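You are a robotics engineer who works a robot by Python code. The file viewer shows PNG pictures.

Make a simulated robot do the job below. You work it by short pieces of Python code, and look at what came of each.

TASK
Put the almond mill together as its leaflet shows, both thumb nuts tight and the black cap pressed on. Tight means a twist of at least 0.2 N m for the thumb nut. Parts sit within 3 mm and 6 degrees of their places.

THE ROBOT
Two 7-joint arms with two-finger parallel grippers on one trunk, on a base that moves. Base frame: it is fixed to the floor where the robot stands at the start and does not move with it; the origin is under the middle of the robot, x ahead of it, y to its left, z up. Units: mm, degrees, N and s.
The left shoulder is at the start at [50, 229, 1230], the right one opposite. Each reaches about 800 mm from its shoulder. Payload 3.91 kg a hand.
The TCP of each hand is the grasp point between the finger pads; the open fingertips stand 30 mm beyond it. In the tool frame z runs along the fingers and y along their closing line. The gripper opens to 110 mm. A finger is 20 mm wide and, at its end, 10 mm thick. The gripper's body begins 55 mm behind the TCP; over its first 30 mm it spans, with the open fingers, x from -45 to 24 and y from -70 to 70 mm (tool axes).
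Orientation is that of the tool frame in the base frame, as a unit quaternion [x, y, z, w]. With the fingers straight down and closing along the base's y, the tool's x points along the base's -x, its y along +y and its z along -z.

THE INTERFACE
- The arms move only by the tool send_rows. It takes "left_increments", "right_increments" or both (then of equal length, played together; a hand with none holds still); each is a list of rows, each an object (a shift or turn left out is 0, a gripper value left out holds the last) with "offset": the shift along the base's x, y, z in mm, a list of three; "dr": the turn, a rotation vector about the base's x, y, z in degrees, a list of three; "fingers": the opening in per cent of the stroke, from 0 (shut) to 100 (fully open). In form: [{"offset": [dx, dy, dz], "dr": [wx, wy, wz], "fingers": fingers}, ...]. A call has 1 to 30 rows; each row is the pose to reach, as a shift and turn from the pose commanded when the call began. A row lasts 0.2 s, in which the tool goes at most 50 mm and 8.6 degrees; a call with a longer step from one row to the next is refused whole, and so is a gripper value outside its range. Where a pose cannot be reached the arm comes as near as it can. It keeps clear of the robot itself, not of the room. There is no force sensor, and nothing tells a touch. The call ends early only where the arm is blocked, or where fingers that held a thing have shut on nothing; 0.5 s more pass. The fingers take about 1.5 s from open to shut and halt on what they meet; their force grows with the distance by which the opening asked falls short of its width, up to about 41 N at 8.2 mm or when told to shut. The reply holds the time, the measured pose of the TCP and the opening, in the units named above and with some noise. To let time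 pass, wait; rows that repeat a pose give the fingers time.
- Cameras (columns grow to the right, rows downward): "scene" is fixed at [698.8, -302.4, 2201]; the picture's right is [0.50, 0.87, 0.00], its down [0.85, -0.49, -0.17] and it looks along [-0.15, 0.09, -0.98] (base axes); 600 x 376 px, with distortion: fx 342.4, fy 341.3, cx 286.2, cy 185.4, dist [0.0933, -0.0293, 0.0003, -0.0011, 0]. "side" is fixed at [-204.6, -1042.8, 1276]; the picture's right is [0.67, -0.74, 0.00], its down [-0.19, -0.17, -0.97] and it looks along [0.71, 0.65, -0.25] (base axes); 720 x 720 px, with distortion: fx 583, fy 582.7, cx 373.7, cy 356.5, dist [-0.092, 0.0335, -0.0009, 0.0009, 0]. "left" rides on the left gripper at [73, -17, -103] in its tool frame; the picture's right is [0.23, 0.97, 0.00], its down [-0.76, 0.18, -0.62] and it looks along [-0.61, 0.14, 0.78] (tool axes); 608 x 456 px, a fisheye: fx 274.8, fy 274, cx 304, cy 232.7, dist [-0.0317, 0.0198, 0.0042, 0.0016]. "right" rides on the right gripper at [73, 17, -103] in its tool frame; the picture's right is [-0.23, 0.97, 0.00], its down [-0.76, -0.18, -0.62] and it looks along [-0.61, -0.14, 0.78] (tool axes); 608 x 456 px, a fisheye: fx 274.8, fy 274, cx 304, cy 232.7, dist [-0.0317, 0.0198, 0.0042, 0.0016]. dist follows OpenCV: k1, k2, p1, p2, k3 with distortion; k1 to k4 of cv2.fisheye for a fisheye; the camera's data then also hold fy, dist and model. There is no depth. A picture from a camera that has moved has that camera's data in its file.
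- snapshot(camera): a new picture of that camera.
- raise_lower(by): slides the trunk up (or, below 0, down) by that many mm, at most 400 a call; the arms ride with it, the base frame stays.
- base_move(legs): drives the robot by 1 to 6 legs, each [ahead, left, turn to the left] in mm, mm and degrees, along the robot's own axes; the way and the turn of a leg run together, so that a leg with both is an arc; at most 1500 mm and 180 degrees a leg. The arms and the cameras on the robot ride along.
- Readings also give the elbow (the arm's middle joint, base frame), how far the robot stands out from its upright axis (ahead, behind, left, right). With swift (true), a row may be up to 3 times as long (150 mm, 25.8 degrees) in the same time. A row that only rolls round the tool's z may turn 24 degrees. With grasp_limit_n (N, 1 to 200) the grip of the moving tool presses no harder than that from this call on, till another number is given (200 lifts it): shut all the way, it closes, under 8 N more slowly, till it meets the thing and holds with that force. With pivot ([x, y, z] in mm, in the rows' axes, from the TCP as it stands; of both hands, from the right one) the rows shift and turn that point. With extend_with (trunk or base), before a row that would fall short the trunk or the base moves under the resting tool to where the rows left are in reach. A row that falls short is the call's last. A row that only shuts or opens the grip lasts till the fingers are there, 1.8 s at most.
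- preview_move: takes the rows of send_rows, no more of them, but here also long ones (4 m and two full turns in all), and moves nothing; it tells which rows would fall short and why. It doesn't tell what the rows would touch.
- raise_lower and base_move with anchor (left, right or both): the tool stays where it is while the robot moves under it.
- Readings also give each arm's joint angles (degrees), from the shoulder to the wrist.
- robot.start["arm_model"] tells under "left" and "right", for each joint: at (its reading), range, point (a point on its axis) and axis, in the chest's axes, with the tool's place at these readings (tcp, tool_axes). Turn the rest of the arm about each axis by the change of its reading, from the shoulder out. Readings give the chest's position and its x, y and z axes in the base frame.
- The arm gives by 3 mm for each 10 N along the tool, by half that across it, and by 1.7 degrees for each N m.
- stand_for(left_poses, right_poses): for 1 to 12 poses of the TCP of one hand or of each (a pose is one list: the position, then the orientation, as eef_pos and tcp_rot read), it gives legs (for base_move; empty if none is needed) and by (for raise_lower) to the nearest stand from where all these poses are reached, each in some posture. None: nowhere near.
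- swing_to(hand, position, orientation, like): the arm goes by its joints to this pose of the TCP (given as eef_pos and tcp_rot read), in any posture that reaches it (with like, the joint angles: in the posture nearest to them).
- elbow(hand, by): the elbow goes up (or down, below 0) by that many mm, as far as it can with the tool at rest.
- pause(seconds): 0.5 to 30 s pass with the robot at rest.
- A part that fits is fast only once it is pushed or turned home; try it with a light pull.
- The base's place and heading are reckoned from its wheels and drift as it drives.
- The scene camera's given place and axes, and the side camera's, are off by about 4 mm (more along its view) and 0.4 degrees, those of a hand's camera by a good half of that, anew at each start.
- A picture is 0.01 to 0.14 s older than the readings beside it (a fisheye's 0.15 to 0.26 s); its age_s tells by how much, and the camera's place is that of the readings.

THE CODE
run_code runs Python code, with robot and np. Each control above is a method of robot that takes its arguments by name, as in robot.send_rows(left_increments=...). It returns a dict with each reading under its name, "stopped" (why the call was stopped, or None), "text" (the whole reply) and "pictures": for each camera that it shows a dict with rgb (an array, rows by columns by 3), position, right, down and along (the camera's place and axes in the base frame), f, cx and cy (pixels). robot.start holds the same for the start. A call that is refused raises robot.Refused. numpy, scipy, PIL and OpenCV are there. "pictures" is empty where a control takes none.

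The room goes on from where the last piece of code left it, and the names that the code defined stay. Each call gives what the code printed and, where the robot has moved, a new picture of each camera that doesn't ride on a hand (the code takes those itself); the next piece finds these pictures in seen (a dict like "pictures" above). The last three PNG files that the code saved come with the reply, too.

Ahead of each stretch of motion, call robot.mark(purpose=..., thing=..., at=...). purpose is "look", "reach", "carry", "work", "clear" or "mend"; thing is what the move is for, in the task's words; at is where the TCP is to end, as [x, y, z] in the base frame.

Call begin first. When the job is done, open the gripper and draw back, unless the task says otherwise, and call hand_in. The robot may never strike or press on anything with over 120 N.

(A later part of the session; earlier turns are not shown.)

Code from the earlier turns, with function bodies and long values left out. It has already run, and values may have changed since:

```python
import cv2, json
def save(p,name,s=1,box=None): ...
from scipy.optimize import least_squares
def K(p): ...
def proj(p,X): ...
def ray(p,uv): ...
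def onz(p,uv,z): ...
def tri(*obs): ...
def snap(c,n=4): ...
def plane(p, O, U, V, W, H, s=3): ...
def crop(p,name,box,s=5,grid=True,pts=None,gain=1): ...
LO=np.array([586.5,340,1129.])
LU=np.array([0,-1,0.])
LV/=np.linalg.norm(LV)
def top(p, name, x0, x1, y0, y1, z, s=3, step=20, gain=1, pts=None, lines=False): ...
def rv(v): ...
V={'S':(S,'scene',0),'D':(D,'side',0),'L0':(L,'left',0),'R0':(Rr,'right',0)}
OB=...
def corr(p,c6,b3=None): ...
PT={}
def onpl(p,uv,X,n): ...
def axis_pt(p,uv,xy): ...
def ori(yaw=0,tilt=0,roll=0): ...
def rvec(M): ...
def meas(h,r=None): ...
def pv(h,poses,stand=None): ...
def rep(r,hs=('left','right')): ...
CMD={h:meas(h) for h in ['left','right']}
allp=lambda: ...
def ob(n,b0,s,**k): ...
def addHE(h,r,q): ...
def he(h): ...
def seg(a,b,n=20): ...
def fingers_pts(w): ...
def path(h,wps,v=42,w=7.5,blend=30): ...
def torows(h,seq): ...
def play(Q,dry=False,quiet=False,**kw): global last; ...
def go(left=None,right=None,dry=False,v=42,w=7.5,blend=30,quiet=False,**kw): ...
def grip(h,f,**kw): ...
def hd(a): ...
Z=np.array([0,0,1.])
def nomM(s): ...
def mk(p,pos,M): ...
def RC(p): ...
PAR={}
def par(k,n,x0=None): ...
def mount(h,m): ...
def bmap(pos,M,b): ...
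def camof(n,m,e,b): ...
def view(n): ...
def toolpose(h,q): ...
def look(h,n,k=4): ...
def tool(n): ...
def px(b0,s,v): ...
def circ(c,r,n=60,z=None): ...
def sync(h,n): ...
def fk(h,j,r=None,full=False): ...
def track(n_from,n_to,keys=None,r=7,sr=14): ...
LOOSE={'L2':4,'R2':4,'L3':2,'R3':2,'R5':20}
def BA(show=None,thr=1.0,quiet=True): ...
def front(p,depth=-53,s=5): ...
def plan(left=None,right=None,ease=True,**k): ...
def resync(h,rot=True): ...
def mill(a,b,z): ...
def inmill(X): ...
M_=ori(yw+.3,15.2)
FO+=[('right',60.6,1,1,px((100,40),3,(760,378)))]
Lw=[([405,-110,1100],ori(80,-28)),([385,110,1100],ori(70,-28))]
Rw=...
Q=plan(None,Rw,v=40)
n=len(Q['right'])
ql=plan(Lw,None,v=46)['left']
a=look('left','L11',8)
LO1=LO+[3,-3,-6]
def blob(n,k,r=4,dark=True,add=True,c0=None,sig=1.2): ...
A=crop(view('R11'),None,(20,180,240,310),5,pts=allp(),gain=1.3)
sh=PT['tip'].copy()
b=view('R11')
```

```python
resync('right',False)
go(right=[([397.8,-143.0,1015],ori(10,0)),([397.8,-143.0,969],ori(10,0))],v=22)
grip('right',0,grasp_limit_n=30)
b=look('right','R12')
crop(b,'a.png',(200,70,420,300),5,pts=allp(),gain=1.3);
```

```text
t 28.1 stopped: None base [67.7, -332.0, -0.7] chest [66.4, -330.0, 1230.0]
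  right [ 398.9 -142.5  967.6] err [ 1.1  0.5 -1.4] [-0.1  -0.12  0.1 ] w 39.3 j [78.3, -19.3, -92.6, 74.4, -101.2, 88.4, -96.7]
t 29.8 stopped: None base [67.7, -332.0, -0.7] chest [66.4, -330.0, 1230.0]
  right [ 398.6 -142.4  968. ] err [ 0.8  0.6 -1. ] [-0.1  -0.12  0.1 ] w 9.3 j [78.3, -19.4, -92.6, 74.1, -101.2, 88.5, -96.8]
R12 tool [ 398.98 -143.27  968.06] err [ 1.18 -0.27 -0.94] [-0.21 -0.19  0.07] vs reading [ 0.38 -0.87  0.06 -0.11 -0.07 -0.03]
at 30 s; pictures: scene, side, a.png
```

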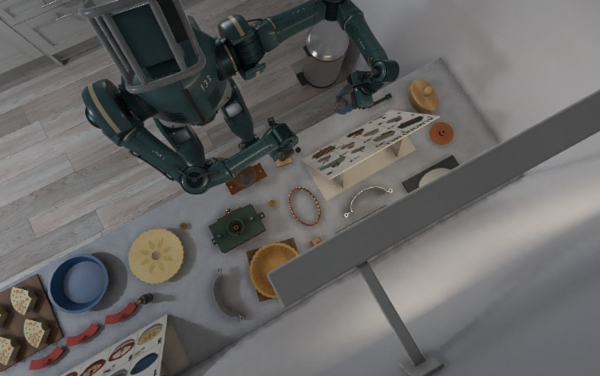

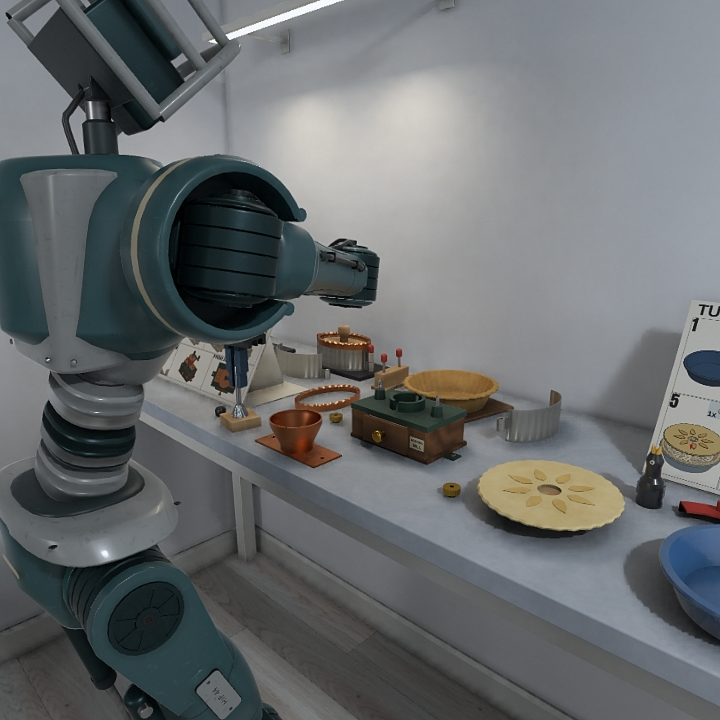

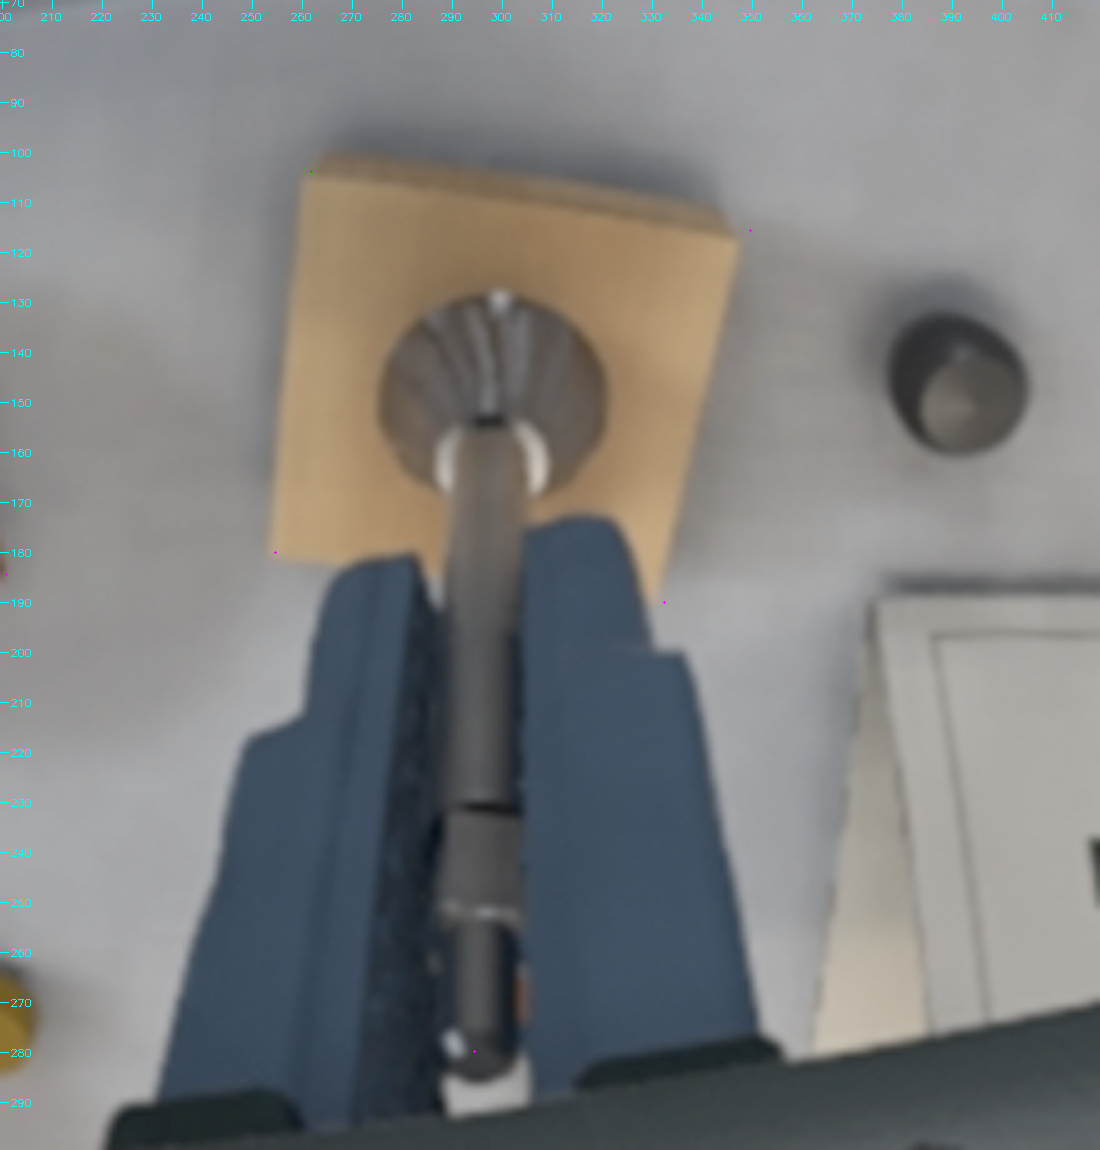

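```python
ob('R12',(200,70),5,wFR=(301,178),wFL=(742,238),wBR=(266,557))
FO+=[('right',9.3,-1,1,px((200,70),5,(416,552)))]
g0=CMD['right'][0].copy();Ms=ori(20.7,0)
Rw=[(g0+Z*30,ori(10,0),None,14),(g0+[4,-8,105],ori(10,0)),([540,-410,1090],Ms),([552.3,-430.8,1062],Ms,None,25)]
if go(right=Rw,dry=True,v=38):
    robot.mark(purpose='carry',thing='shaft with the cone burr',at=[552.6,-430.6,1015])
    go(right=Rw,v=38)
    b=look('right','R13')
    crop(b,'a.png',(170,50,430,300),4,pts=allp(),gain=1.3)
    V['D13']=(snap('side',8),'side',0);crop(view('D13'),'b.png',(365,330,455,425),10,gain=1.3)
```

```text
17 rows: every row is in reach
t 33.5 stopped: None base [67.7, -332.0, -0.7] chest [67.8, -330.6, 1229.4]
  right [ 552.3 -430.2 1061. ] err [ 0.   0.6 -1. ] [-0.09 -0.13 -0.42] w 9.3 j [87.3, 26.8, -82.3, 90.8, -92.5, 96.4, -137.5]
R13 tool [ 551.35 -430.71 1060.7 ] err [-0.95  0.09 -1.3 ] [-0.09 -0.1  -0.37] vs reading [-0.95 -0.51 -0.3   0.    0.04  0.05]
at 34 s; pictures: scene, side, a.png, b.png
```

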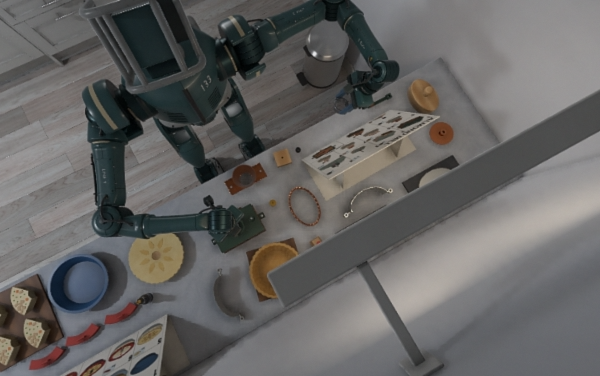

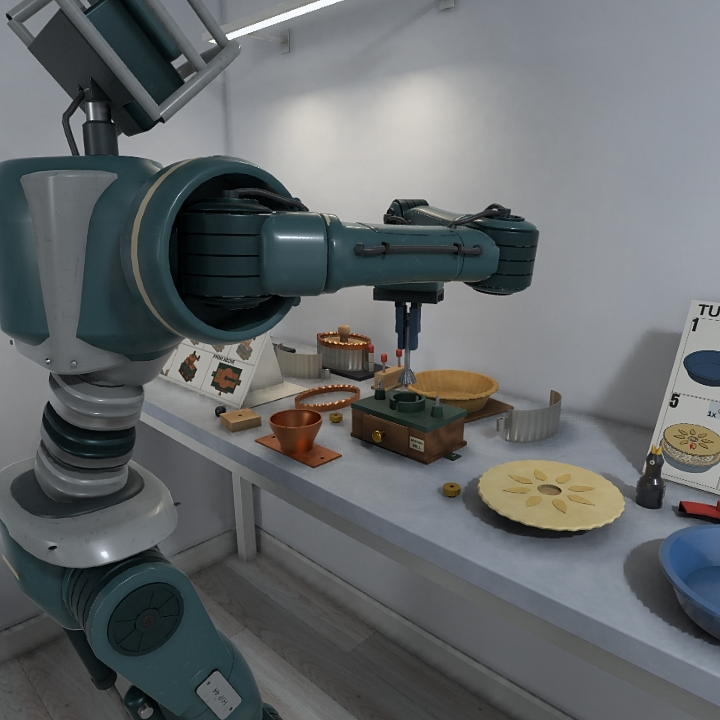

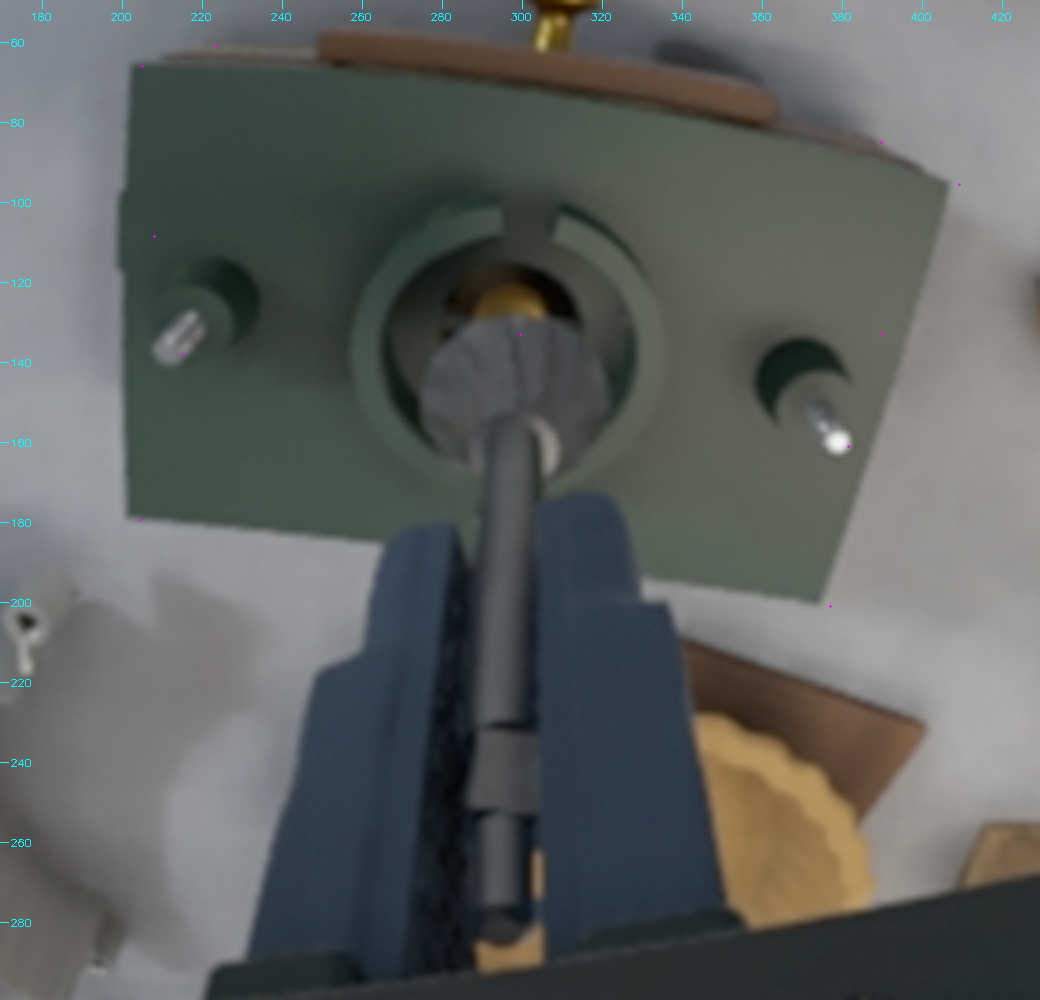

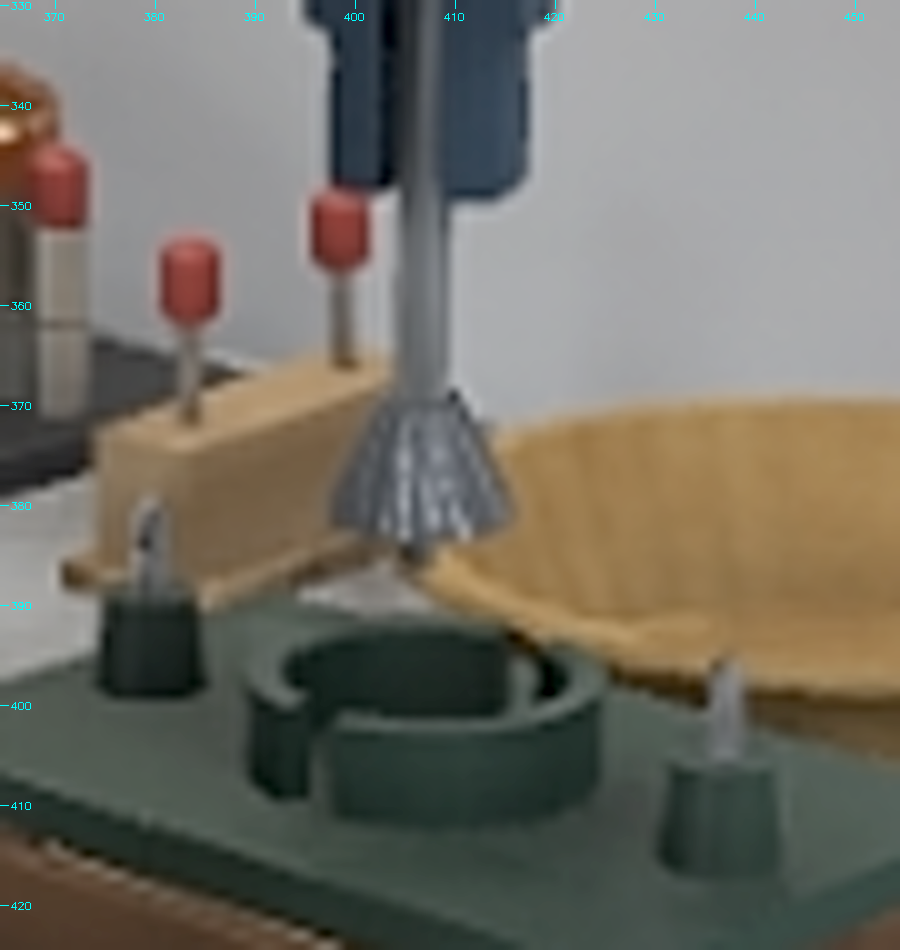

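```python
from scipy.ndimage import map_coordinates,gaussian_filter1d
def fitcirc(p,c,r,z,band=2.0,ang=None,fixr=False,sign=0,show=None,minc=2.0):
    c=np.array(c[:2],float);img=p['rgb'].astype(float)
    A=np.radians(np.concatenate([np.arange(a0,a1,4.) for a0,a1 in (ang or [(0,360)])]))
    for it in range(3):
        t=np.arange(-band-1,band+1.001,.1);pts=[];w=[]
        for a_ in A:
            u=np.array([np.cos(a_),np.sin(a_)]);X=np.c_[c+(r+t)[:,None]*u,np.full(len(t),z)];m=proj(p,X)
            g=np.array([gaussian_filter1d(map_coordinates(img[...,k],[m[:,1],m[:,0]],order=1),4,order=1)*10 for k in range(3)])
            g=np.linalg.norm(g,axis=0) if sign==0 else sign*g.sum(0)/1.7
            i=10+np.argmax(g[10:-10])
            if 10<i<len(t)-11 and g[i]>minc: pts.append(X[i,:2]);w.append(g[i])
        pts=np.array(pts);w=np.minimum(np.array(w)/np.median(w),1.3)
        s=least_squares(lambda x:np.r_[w*(np.linalg.norm(pts-x[:2],axis=1)-x[2]),(x[2]-r)*(100 if fixr else 0)],np.r_[c,r],loss='cauchy',f_scale=.25)
        c,r=s.x[:2],s.x[2]
    res=np.linalg.norm(pts-c,axis=1)-r
    print('circle',c.round(2),'r %.2f'%r,'z',round(z,1),'n',len(pts),'/',len(A),'mad %.2f'%np.median(np.abs(res)))
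    return np.r_[c,z],r
ob('R13',(170,50),4,FR=(131,62),FL=(950,181),BR=(126,517),BL=(821,604),sL=(838,442),sR=(168,351))
BA(['bush','sL','sR','FL','FR','BL','BR','tip'])
print(PAR['eR13'].round(2),PAR['eR12'].round(2),tool('R13')[0],tool('R12')[0])
b=view('R13')
fitcirc(b,PT['bush'],25.2,943.5,sign=1);fitcirc(b,PT['bush'],31.3,943.5)
zc=tool('R13')[0][2]-(tool('R12')[0][2]-878.6)
cc,r_=fitcirc(b,tool('R13')[0],16,zc,ang=[(80,310)])
c12,_=fitcirc(view('R12'),PT['tip'],16,878.6,ang=[(70,300)])
for n,c in (('R12',c12),('R13',cc)): print(n,tool(n)[1].T@(c-tool(n)[0]))
for n in ['L1','L2','R0']: fitcirc(view(n),PT['bush'],8.8,925.4,sign=-1)
crop(b,'a.png',(240,85,360,200),8,pts=np.vstack([circ(cc,r_),circ(PT['bush'],25.2,z=943.5)]),gain=1.3);
```

```text
cost 206.3
D rms 0.29 {'wFR': [-1.2, 0.5]}
L0 rms 0.55 {'FL': [-2.3, 1.3], 'sR': [-1.5, 0.4]}
b0 [-0.84 -3.16 -0.41] [0.71 0.64 0.09]
fg [-0.78  0.7  -1.38] [0.11 0.19 0.93]
mleft [-1.67  1.37  2.44 -0.24 -0.19  0.22] [0.45 0.33 0.97 0.09 0.11 0.09]
mright [-3.06  2.44  7.13 -0.18 -0.1  -0.03] [0.4  0.26 0.95 0.07 0.11 0.07]
mscene [ 0.19  0.74 -2.6  -0.23  0.21 -0.15] [3.5  3.51 3.   0.15 0.15 0.15]
mside [-1.9   3.88  1.54 -0.05  0.   -0.14] [2.29 2.54 1.57 0.14 0.13 0.1 ]
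bush [ 553.  -431.1  925.1] [0.5 0.3 0.9]
sL [ 554.8 -365.2  960.5] [0.5 0.4 0.9]
sR [ 550.9 -496.5  960.3] [0.6 0.4 1. ]
FL [ 501.3 -342.   924.3] [0.5 0.4 0.9]
FR [ 497.  -517.2  924.5] [0.5 0.4 0.9]
BL [ 613.1 -344.5  924.3] [0.6 0.4 0.9]
BR [ 608.6 -519.9  924.5] [0.6 0.5 1. ]
tip [ 397.8 -143.3 1000.9] [0.6 0.4 1.2]
[-0.37  1.13 -0.36  0.11  0.02  0.1 ] [ 0.01  0.03 -0.11 -0.01 -0.01 -0.  ] [ 551.93152186 -429.07323875 1060.64479743] [ 398.60591088 -142.36816567  967.88727752]
circle [ 552.79 -431.11] r 26.07 z 943.5 n 76 / 90 mad 0.19
circle [ 553.04 -431.2 ] r 31.95 z 943.5 n 78 / 90 mad 0.10
circle [ 551.96 -429.49] r 17.01 z 971.4 n 54 / 58 mad 0.20
circle [ 398.36 -143.03] r 16.59 z 878.6 n 58 / 58 mad 0.09
R12 [ 0.53107007 -0.39805976 89.28762503]
R13 [ 0.30461093 -0.36988055 89.28697418]
circle [ 553.19 -430.95] r 8.95 z 925.4 n 90 / 90 mad 0.20
circle [ 552.63 -431.04] r 8.43 z 925.4 n 90 / 90 mad 0.10
circle [ 553.44 -431.67] r 8.25 z 925.4 n 87 / 90 mad 0.44
at 34 s; pictures: a.png
```

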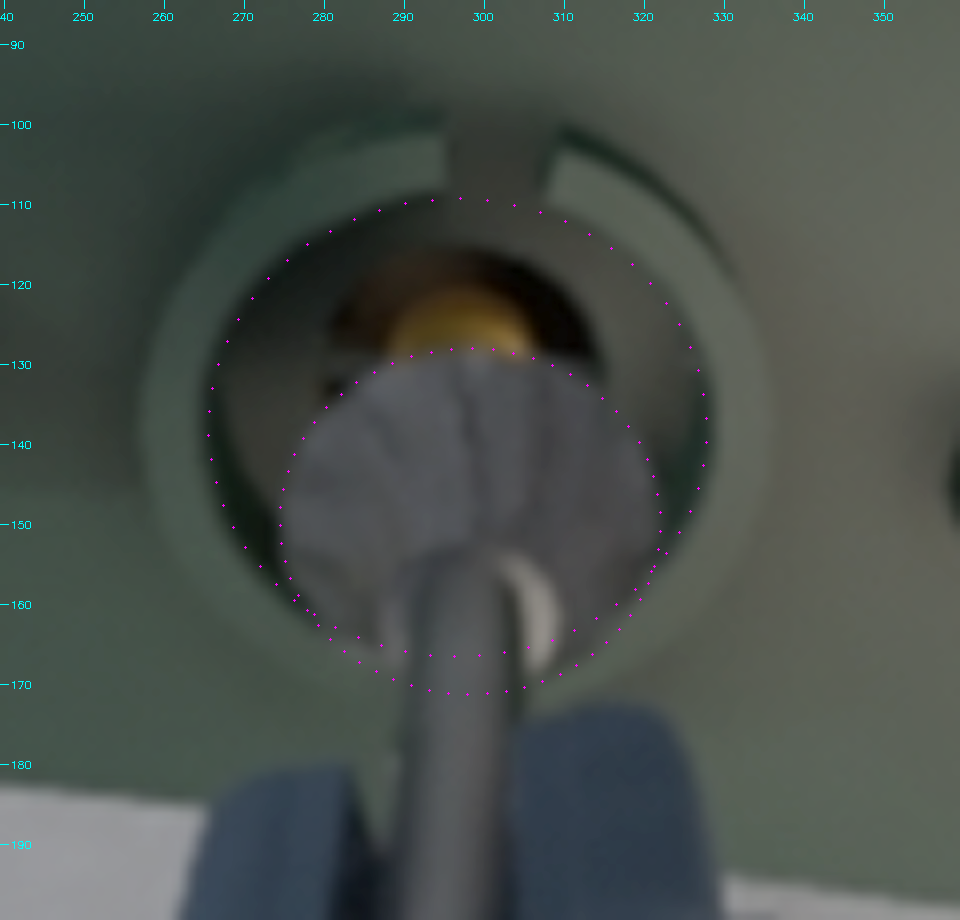

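```python
MC=np.array([552.9,-431.1,0]);yw=-1.45;bx,by=hd(yw),hd(yw+90)
def rel(h,d,dr=None,f=None,v=10,**k):
    p,M=CMD[h];return go(**{h:[(p+np.array(d,float),M if dr is None else rv(dr)@M,f)]},v=v,**k)
rel('right',[1.0,-1.6,-34.5],v=14)
b=look('right','R14')
co,_=fitcirc(b,MC,26,943.5,sign=1,band=2.5);co2,_=fitcirc(b,co,32,943.5)
cc,r_=fitcirc(b,tool('R14')[0],17,tool('R14')[0][2]-89.3,ang=[(80,310)])
print('cone-collar',cc-(co+co2)/2)
crop(b,'a.png',(170,50,430,300),4,pts=allp(),gain=1.3)
d=snap('side',8);crop(d,'b.png',(365,330,455,425),10,gain=1.3);
```

```text
t 34.8 stopped: None base [67.7, -332.0, -0.7] chest [67.8, -330.6, 1229.4]
  right [ 553.5 -431.2 1026.4] err [ 0.2  1.2 -1.1] [-0.07 -0.25 -0.42] w 9.3 j [84.1, 27.0, -84.2, 90.5, -95.4, 93.1, -138.0]
R14 tool [ 553.8  -429.97 1025.61] err [ 0.5   2.43 -1.89] [-0.02 -0.12 -0.37] vs reading [ 0.3   1.23 -0.79  0.06  0.13  0.05]
circle [ 552.16 -429.73] r 25.78 z 943.5 n 77 / 90 mad 0.27
circle [ 552.5  -429.84] r 31.66 z 943.5 n 73 / 90 mad 0.11
circle [ 553.15 -430.35] r 16.55 z 936.3 n 49 / 58 mad 0.18
cone-collar [ 0.81641712 -0.56583064 -7.19185876]
at 35 s; pictures: scene, side, a.png, b.png
```

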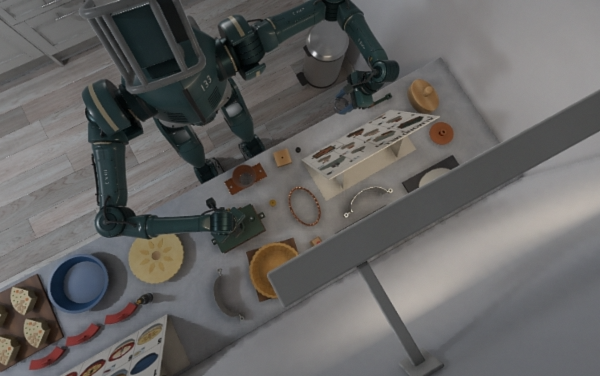

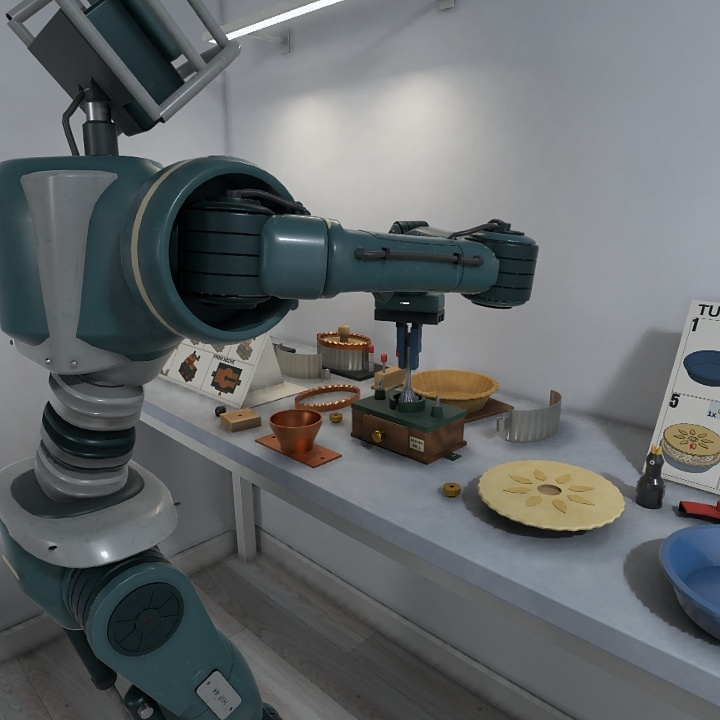

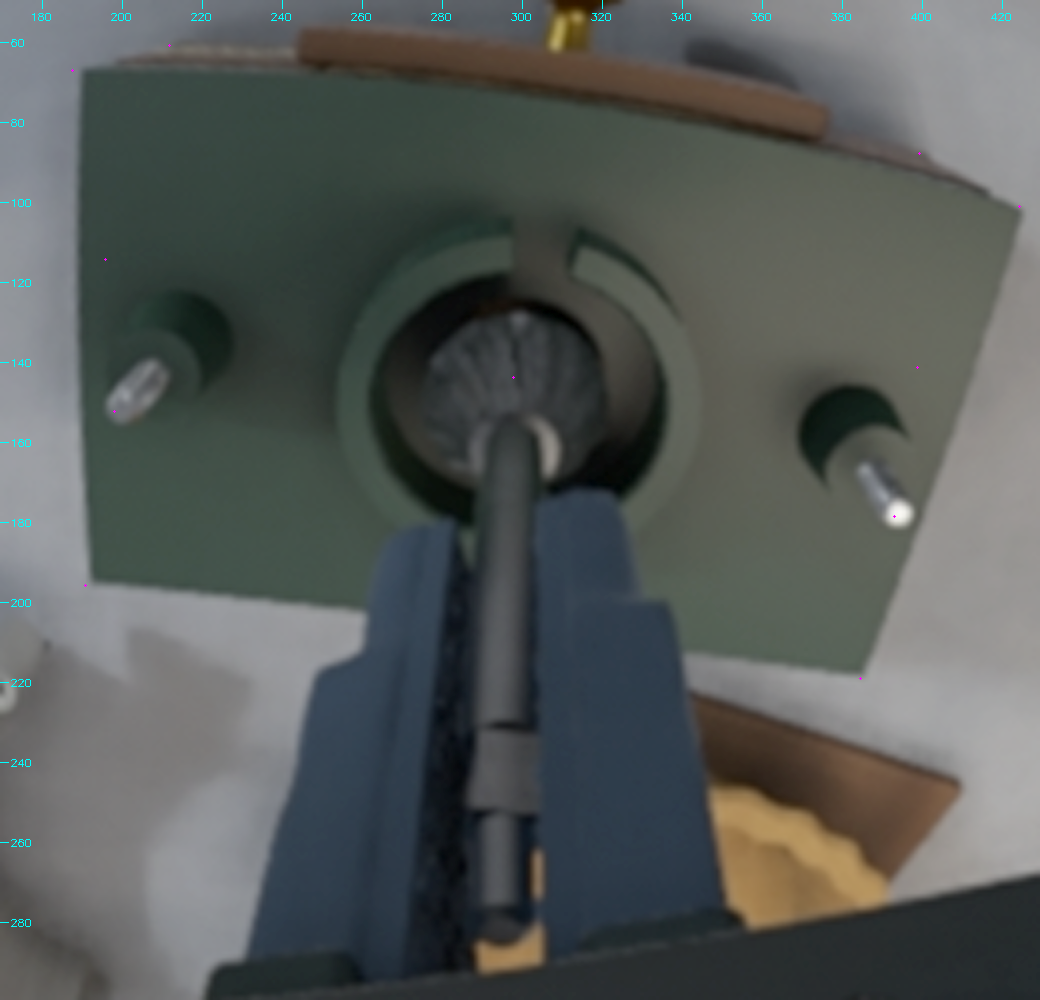

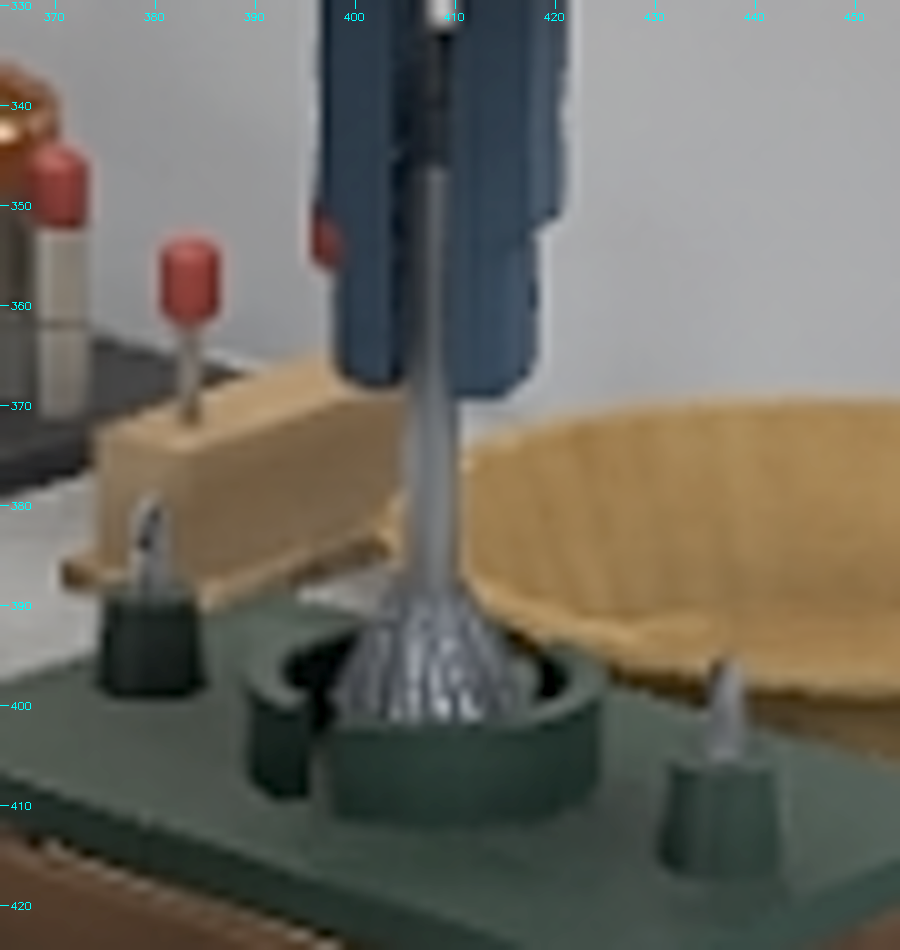

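```python
p,M=CMD['right']
go(right=[(p+[-.6,.5,-2],M),(p+[-.6,.5,-13.5],M)],v=4)
b=look('right','R15')
crop(b,'a.png',(170,50,430,300),4,pts=allp(),gain=1.3);
```

```text
t 36.4 stopped: None base [67.7, -332.0, -0.7] chest [67.7, -330.5, 1229.4]
  right [ 553.3 -431.4 1013.8] err [ 0.6  0.5 -0.2] [ 0.04 -0.23 -0.42] w 9.3 j [82.9, 27.1, -84.8, 90.6, -96.5, 91.8, -138.0]
R15 tool [ 553.6  -430.44 1014.55] err [0.9  1.46 0.55] [ 0.15 -0.28 -0.43] vs reading [ 0.3   0.96  0.75  0.11 -0.06 -0.01]
at 36 s; pictures: scene, side, a.png
```

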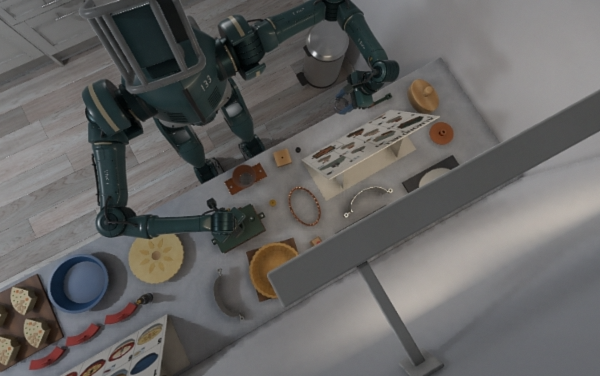

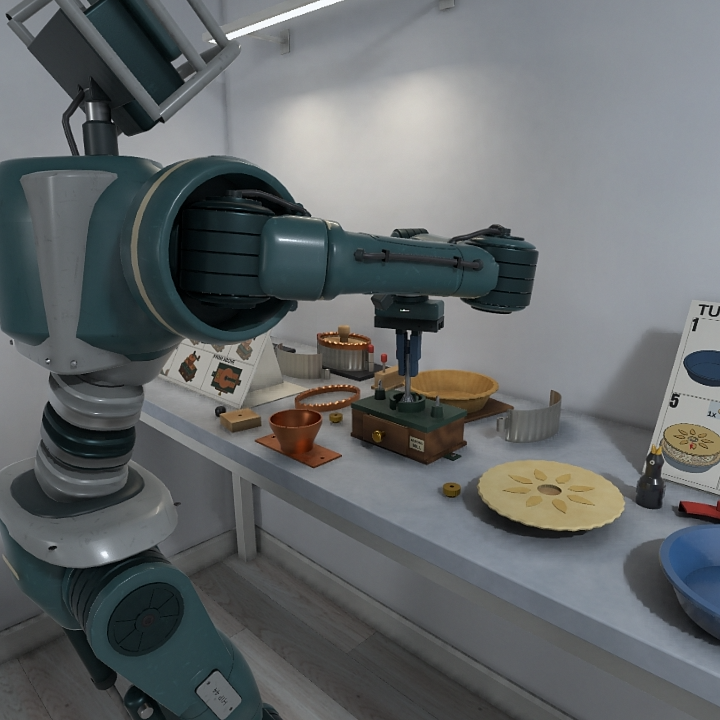

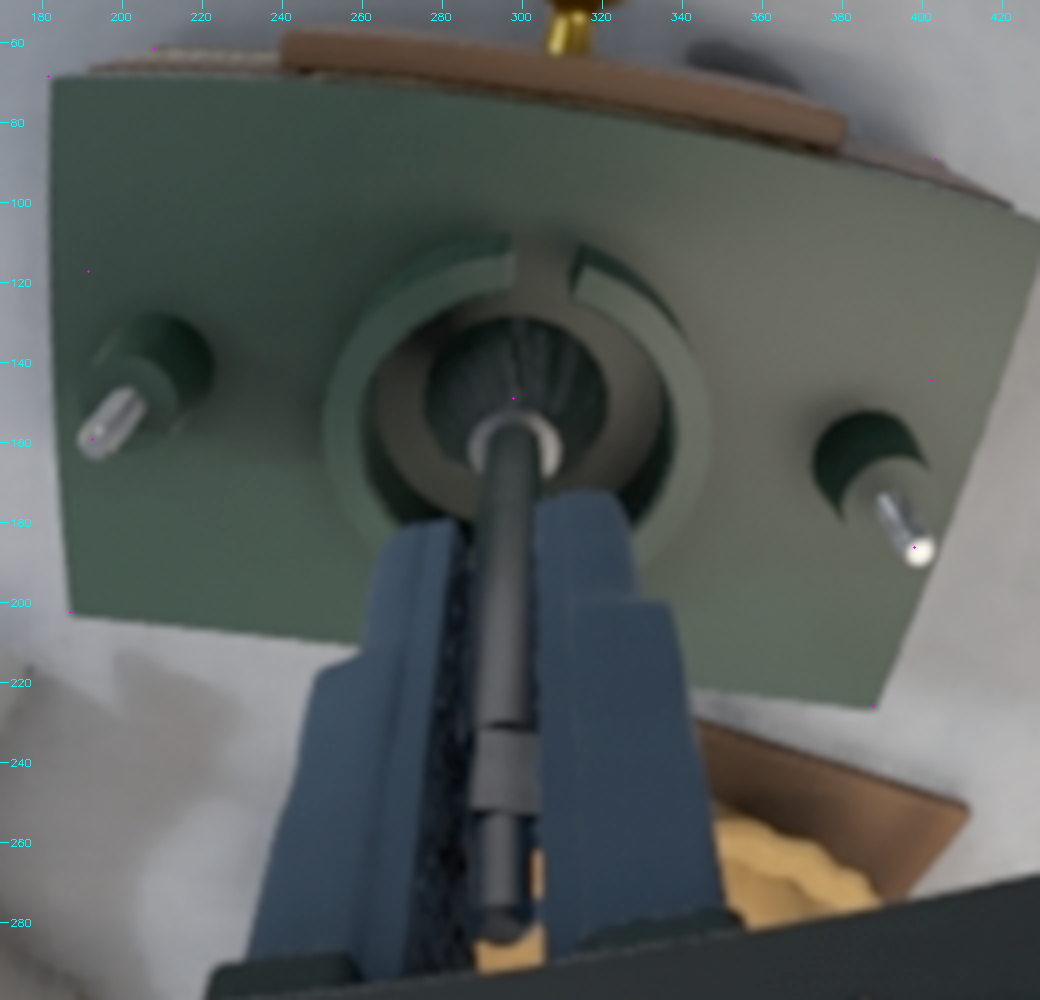

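```python
rel('right',[0,0,-2],v=3)
if meas('right')[0][2]-CMD['right'][0][2]>0.7:
    robot.mark(purpose='clear',thing='shaft with the cone burr',at=[470,-620,1080])
    grip('right',32)
b=look('right','R16')
crop(b,'a.png',(170,50,430,300),4,pts=allp(),gain=1.3);
```

```text
t 37.1 stopped: None base [67.7, -332.0, -0.7] chest [67.5, -330.4, 1229.5]
  right [ 553.3 -431.4 1013.8] err [0.6 0.5 1.8] [ 0.04 -0.23 -0.42] w 9.3 j [82.9, 27.1, -84.8, 90.6, -96.5, 91.8, -138.1]
t 37.9 stopped: None base [67.7, -332.0, -0.7] chest [67.7, -330.6, 1229.4]
  right [ 552.6 -430.9 1012. ] err [-0.1  1.   0. ] [ 0.04 -0.23 -0.42] w 35.3 j [82.7, 27.3, -84.9, 90.7, -96.7, 91.5, -138.1]
R16 tool [ 552.39 -430.52 1010.97] err [-0.31  1.38 -1.03] [ 0.08 -0.23 -0.38] vs reading [-0.21  0.38 -1.03  0.03 -0.    0.03]
at 38 s; pictures: scene, side, a.png
```

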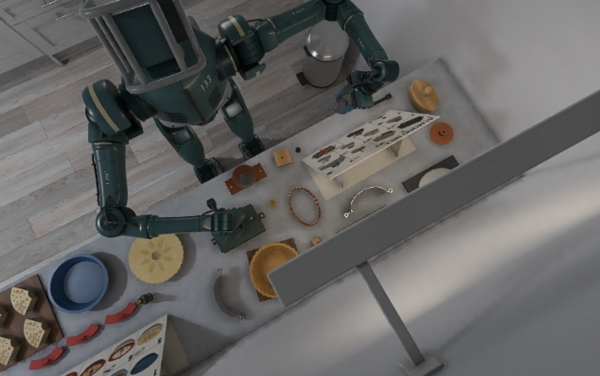

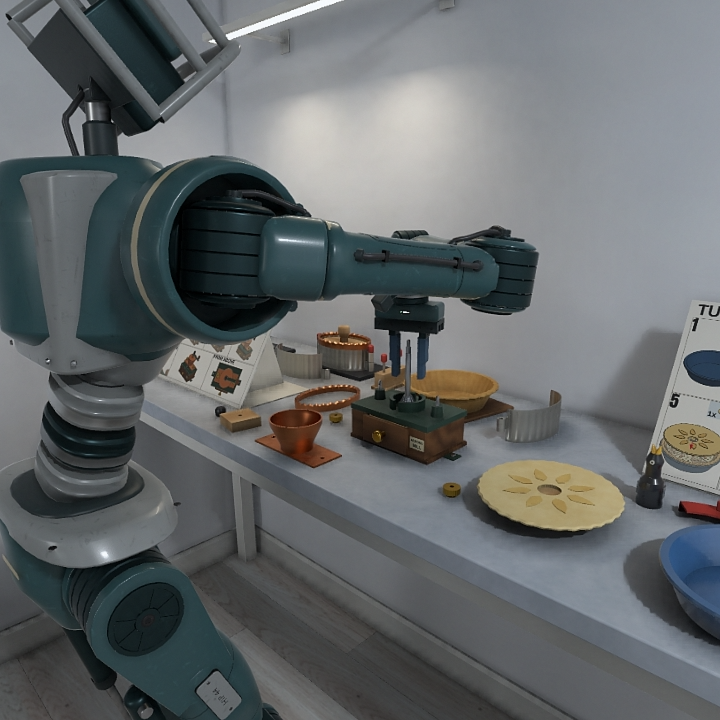

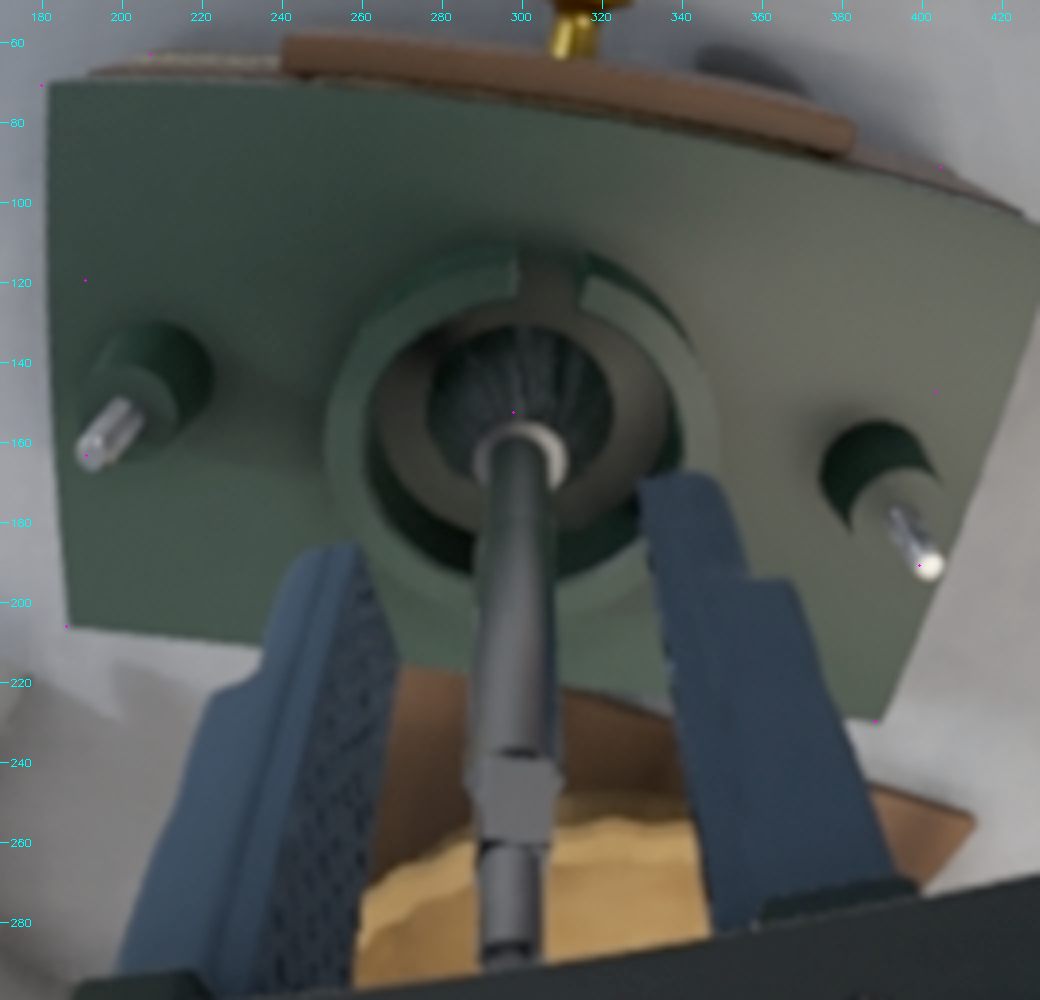

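```python
a=view('L11');tp,tM=tool('L11')
zt=tp[2]-(909.3-887.0)
c0=tp-7.5*hd(70)
rc,rr=fitcirc(a,c0,25,zt,band=2.5);rc2,rr2=fitcirc(a,rc,21.3,zt,band=1.5);rc3,rr3=fitcirc(a,rc,14.7,zt-13,band=2)
print(rc-tp,tM.T@(rc-tp))
A=top(a,None,rc[0]-40,rc[0]+40,rc[1]-40,rc[1]+40,zt-14,8,5,1.5,lines=True);save(A,'a.png')
def boxpts(x,y,z,st=3):
    g=np.meshgrid(*[np.linspace(a,b,max(2,int(abs(b-a)/st)+1)) for a,b in (x,y,z)]);return np.stack(g,-1).reshape(-1,3)
def handpts(w):
    o=[boxpts((-45,24),(-70,70),(-85,-55),5),boxpts((55,95),(-40,40),(-125,-85),8)]
    for s in(-1,1): o+=[boxpts((-10,10),(s*w/2,s*(w/2+12)),(8,30),2),boxpts((-11,11),(s*w/2,s*(w/2+17)),(-55,8),2)]
    return np.vstack(o)
prof=np.vstack([seg([28,946],[28,960],10),seg([28,960],[45.5,997],40),seg([45.5,997],[45.5,1001],5),seg([45.5,1001],[5,1001],30),seg([5,1001],[5,1048],30)])
from scipy.spatial import cKDTree
kd=cKDTree(prof)
def nutTCP(tau):
    t=np.radians(tau);cu=-30*np.sin(t)+10*np.cos(t);cw=-30*np.cos(t)-10*np.sin(t)
    return -cu+4.5,-cw   # along the lean, and above the lowest corner
for tau in (0,12,16,20,24,28):
    u,w_=nutTCP(tau) if tau else (0,30);o=[]
    for s in (0,30,45,60,70,80,90,100):
        ps=-91.45+s;X=np.r_[PT['sR'][:2],948+w_]+u*hd(ps)+handpts(36)@ori(ps,-tau).T
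        o.append(round(kd.query(np.c_[np.linalg.norm(X[:,:2]-MC[:2],axis=1),X[:,2]])[0].min(),1))
    print(tau,round(u,1),round(w_,1),np.array(o))
```

```text
circle [383.3 102. ] r 24.57 z 1079.3 n 87 / 90 mad 0.11
circle [383.16 102.33] r 21.06 z 1079.3 n 80 / 90 mad 0.10
circle [383.6  101.86] r 14.88 z 1066.3 n 81 / 90 mad 0.10
[ -2.35920445  -6.95256107 -22.3       ] [-3.86966167 -0.25678244 23.15499368]
0 0 30 [11.7  0.5  0.1  0.   0.   0.   0.   0. ]
12 1.0 31.4 [15.6  4.3  0.1  0.1  0.1  0.1  0.1  0. ]
16 3.2 31.6 [18.4  7.4  0.2  0.   0.1  0.1  0.1  0.1]
20 5.4 31.6 [21.  10.3  1.9  0.1  0.1  0.   0.1  0. ]
24 7.6 31.5 [23.4 13.1  4.7  0.1  0.   0.   0.   0.1]
28 9.8 31.2 [25.3 15.   6.9  0.2  0.1  0.   0.   0.1]
at 38 s; pictures: a.png
```

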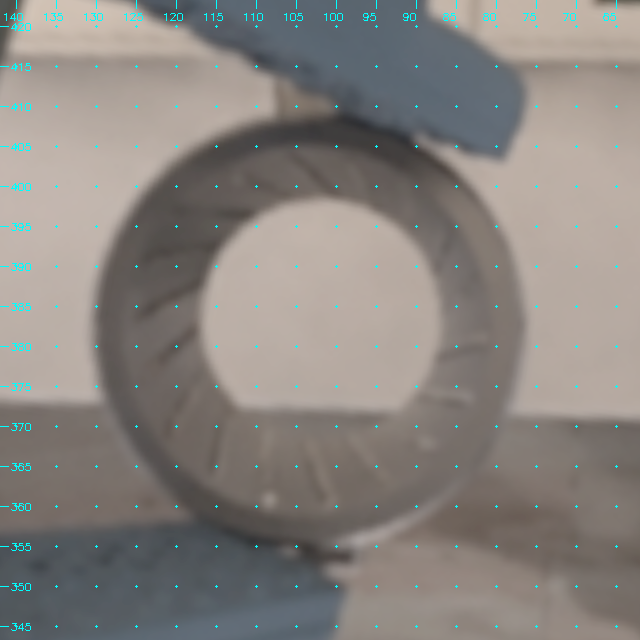

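```python
ringT=np.array([-3.87,-.26,23.15]);Mr=ori(65.6,-28)
def at(pt,M,off): return np.array(pt,float)-M@off
resync('left',False)
Lw=[([400,-150,1115],ori(68,-28)),(at(mill(-8,15,1092),Mr,ringT),Mr),(at(mill(0,0,1083),Mr,ringT),Mr,None,25)]
un,wn=nutTCP(30);un-=1;print(un,wn)
p,M=CMD['right']
n1G=np.r_[PT['n1'][:2],860.3+2+wn]+un*hd(-65)
Rw=[(p-45*hd(20.7)+Z*25,M,32),([465,-540,1040],ori(-15,-12),36),(n1G+Z*60,ori(-65,-30),36)]
if go(Lw,Rw,dry=True):
    robot.mark(purpose='carry',thing='burr ring',at=at(mill(0,0,953),Mr,ringT).tolist())
    go(Lw,Rw)
    a=look('left','L17');b=look('right','R17')
    crop(a,'a.png',(170,60,430,310),4,pts=allp(),gain=1.5);crop(b,'b.png',(0,0,608,330),2,pts=allp(),gain=1.3)
    d=snap('side',8);crop(d,'c.png',(365,300,455,425),8,gain=1.3);
```

```text
9.839745962155611 30.98076211353316
17 rows: every row is in reach
t 41.8 stopped: None base [67.7, -332.0, -0.7] chest [67.7, -330.7, 1229.9]
  left [ 554.2 -424.4 1104.2] err [-1.5 -0.2 -1.1] [ 0.25  0.2  -0.22] w 49.9 j [106.7, 4.5, -109.3, 66.5, -42.2, 67.0, -63.5]
  right [ 444.3 -615.6  952.3] err [ 0.2  0.1 -1. ] [-0.38  0.03  0.14] w 39.5 j [65.3, 69.3, -80.1, 102.9, -71.2, 76.7, -88.3]
L17 tool [ 553.52 -424.   1104.74] err [-2.22  0.2  -0.52] [ 0.15  0.26 -0.28] vs reading [-0.68  0.4   0.54 -0.11  0.06 -0.06]
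R17 tool [ 441.86 -614.7   953.01] err [-2.26  0.99 -0.27] [-0.43  0.12  0.05] vs reading [-2.44  0.9   0.71 -0.04  0.1  -0.09]
at 42 s; pictures: scene, side, a.png, b.png, c.png
```

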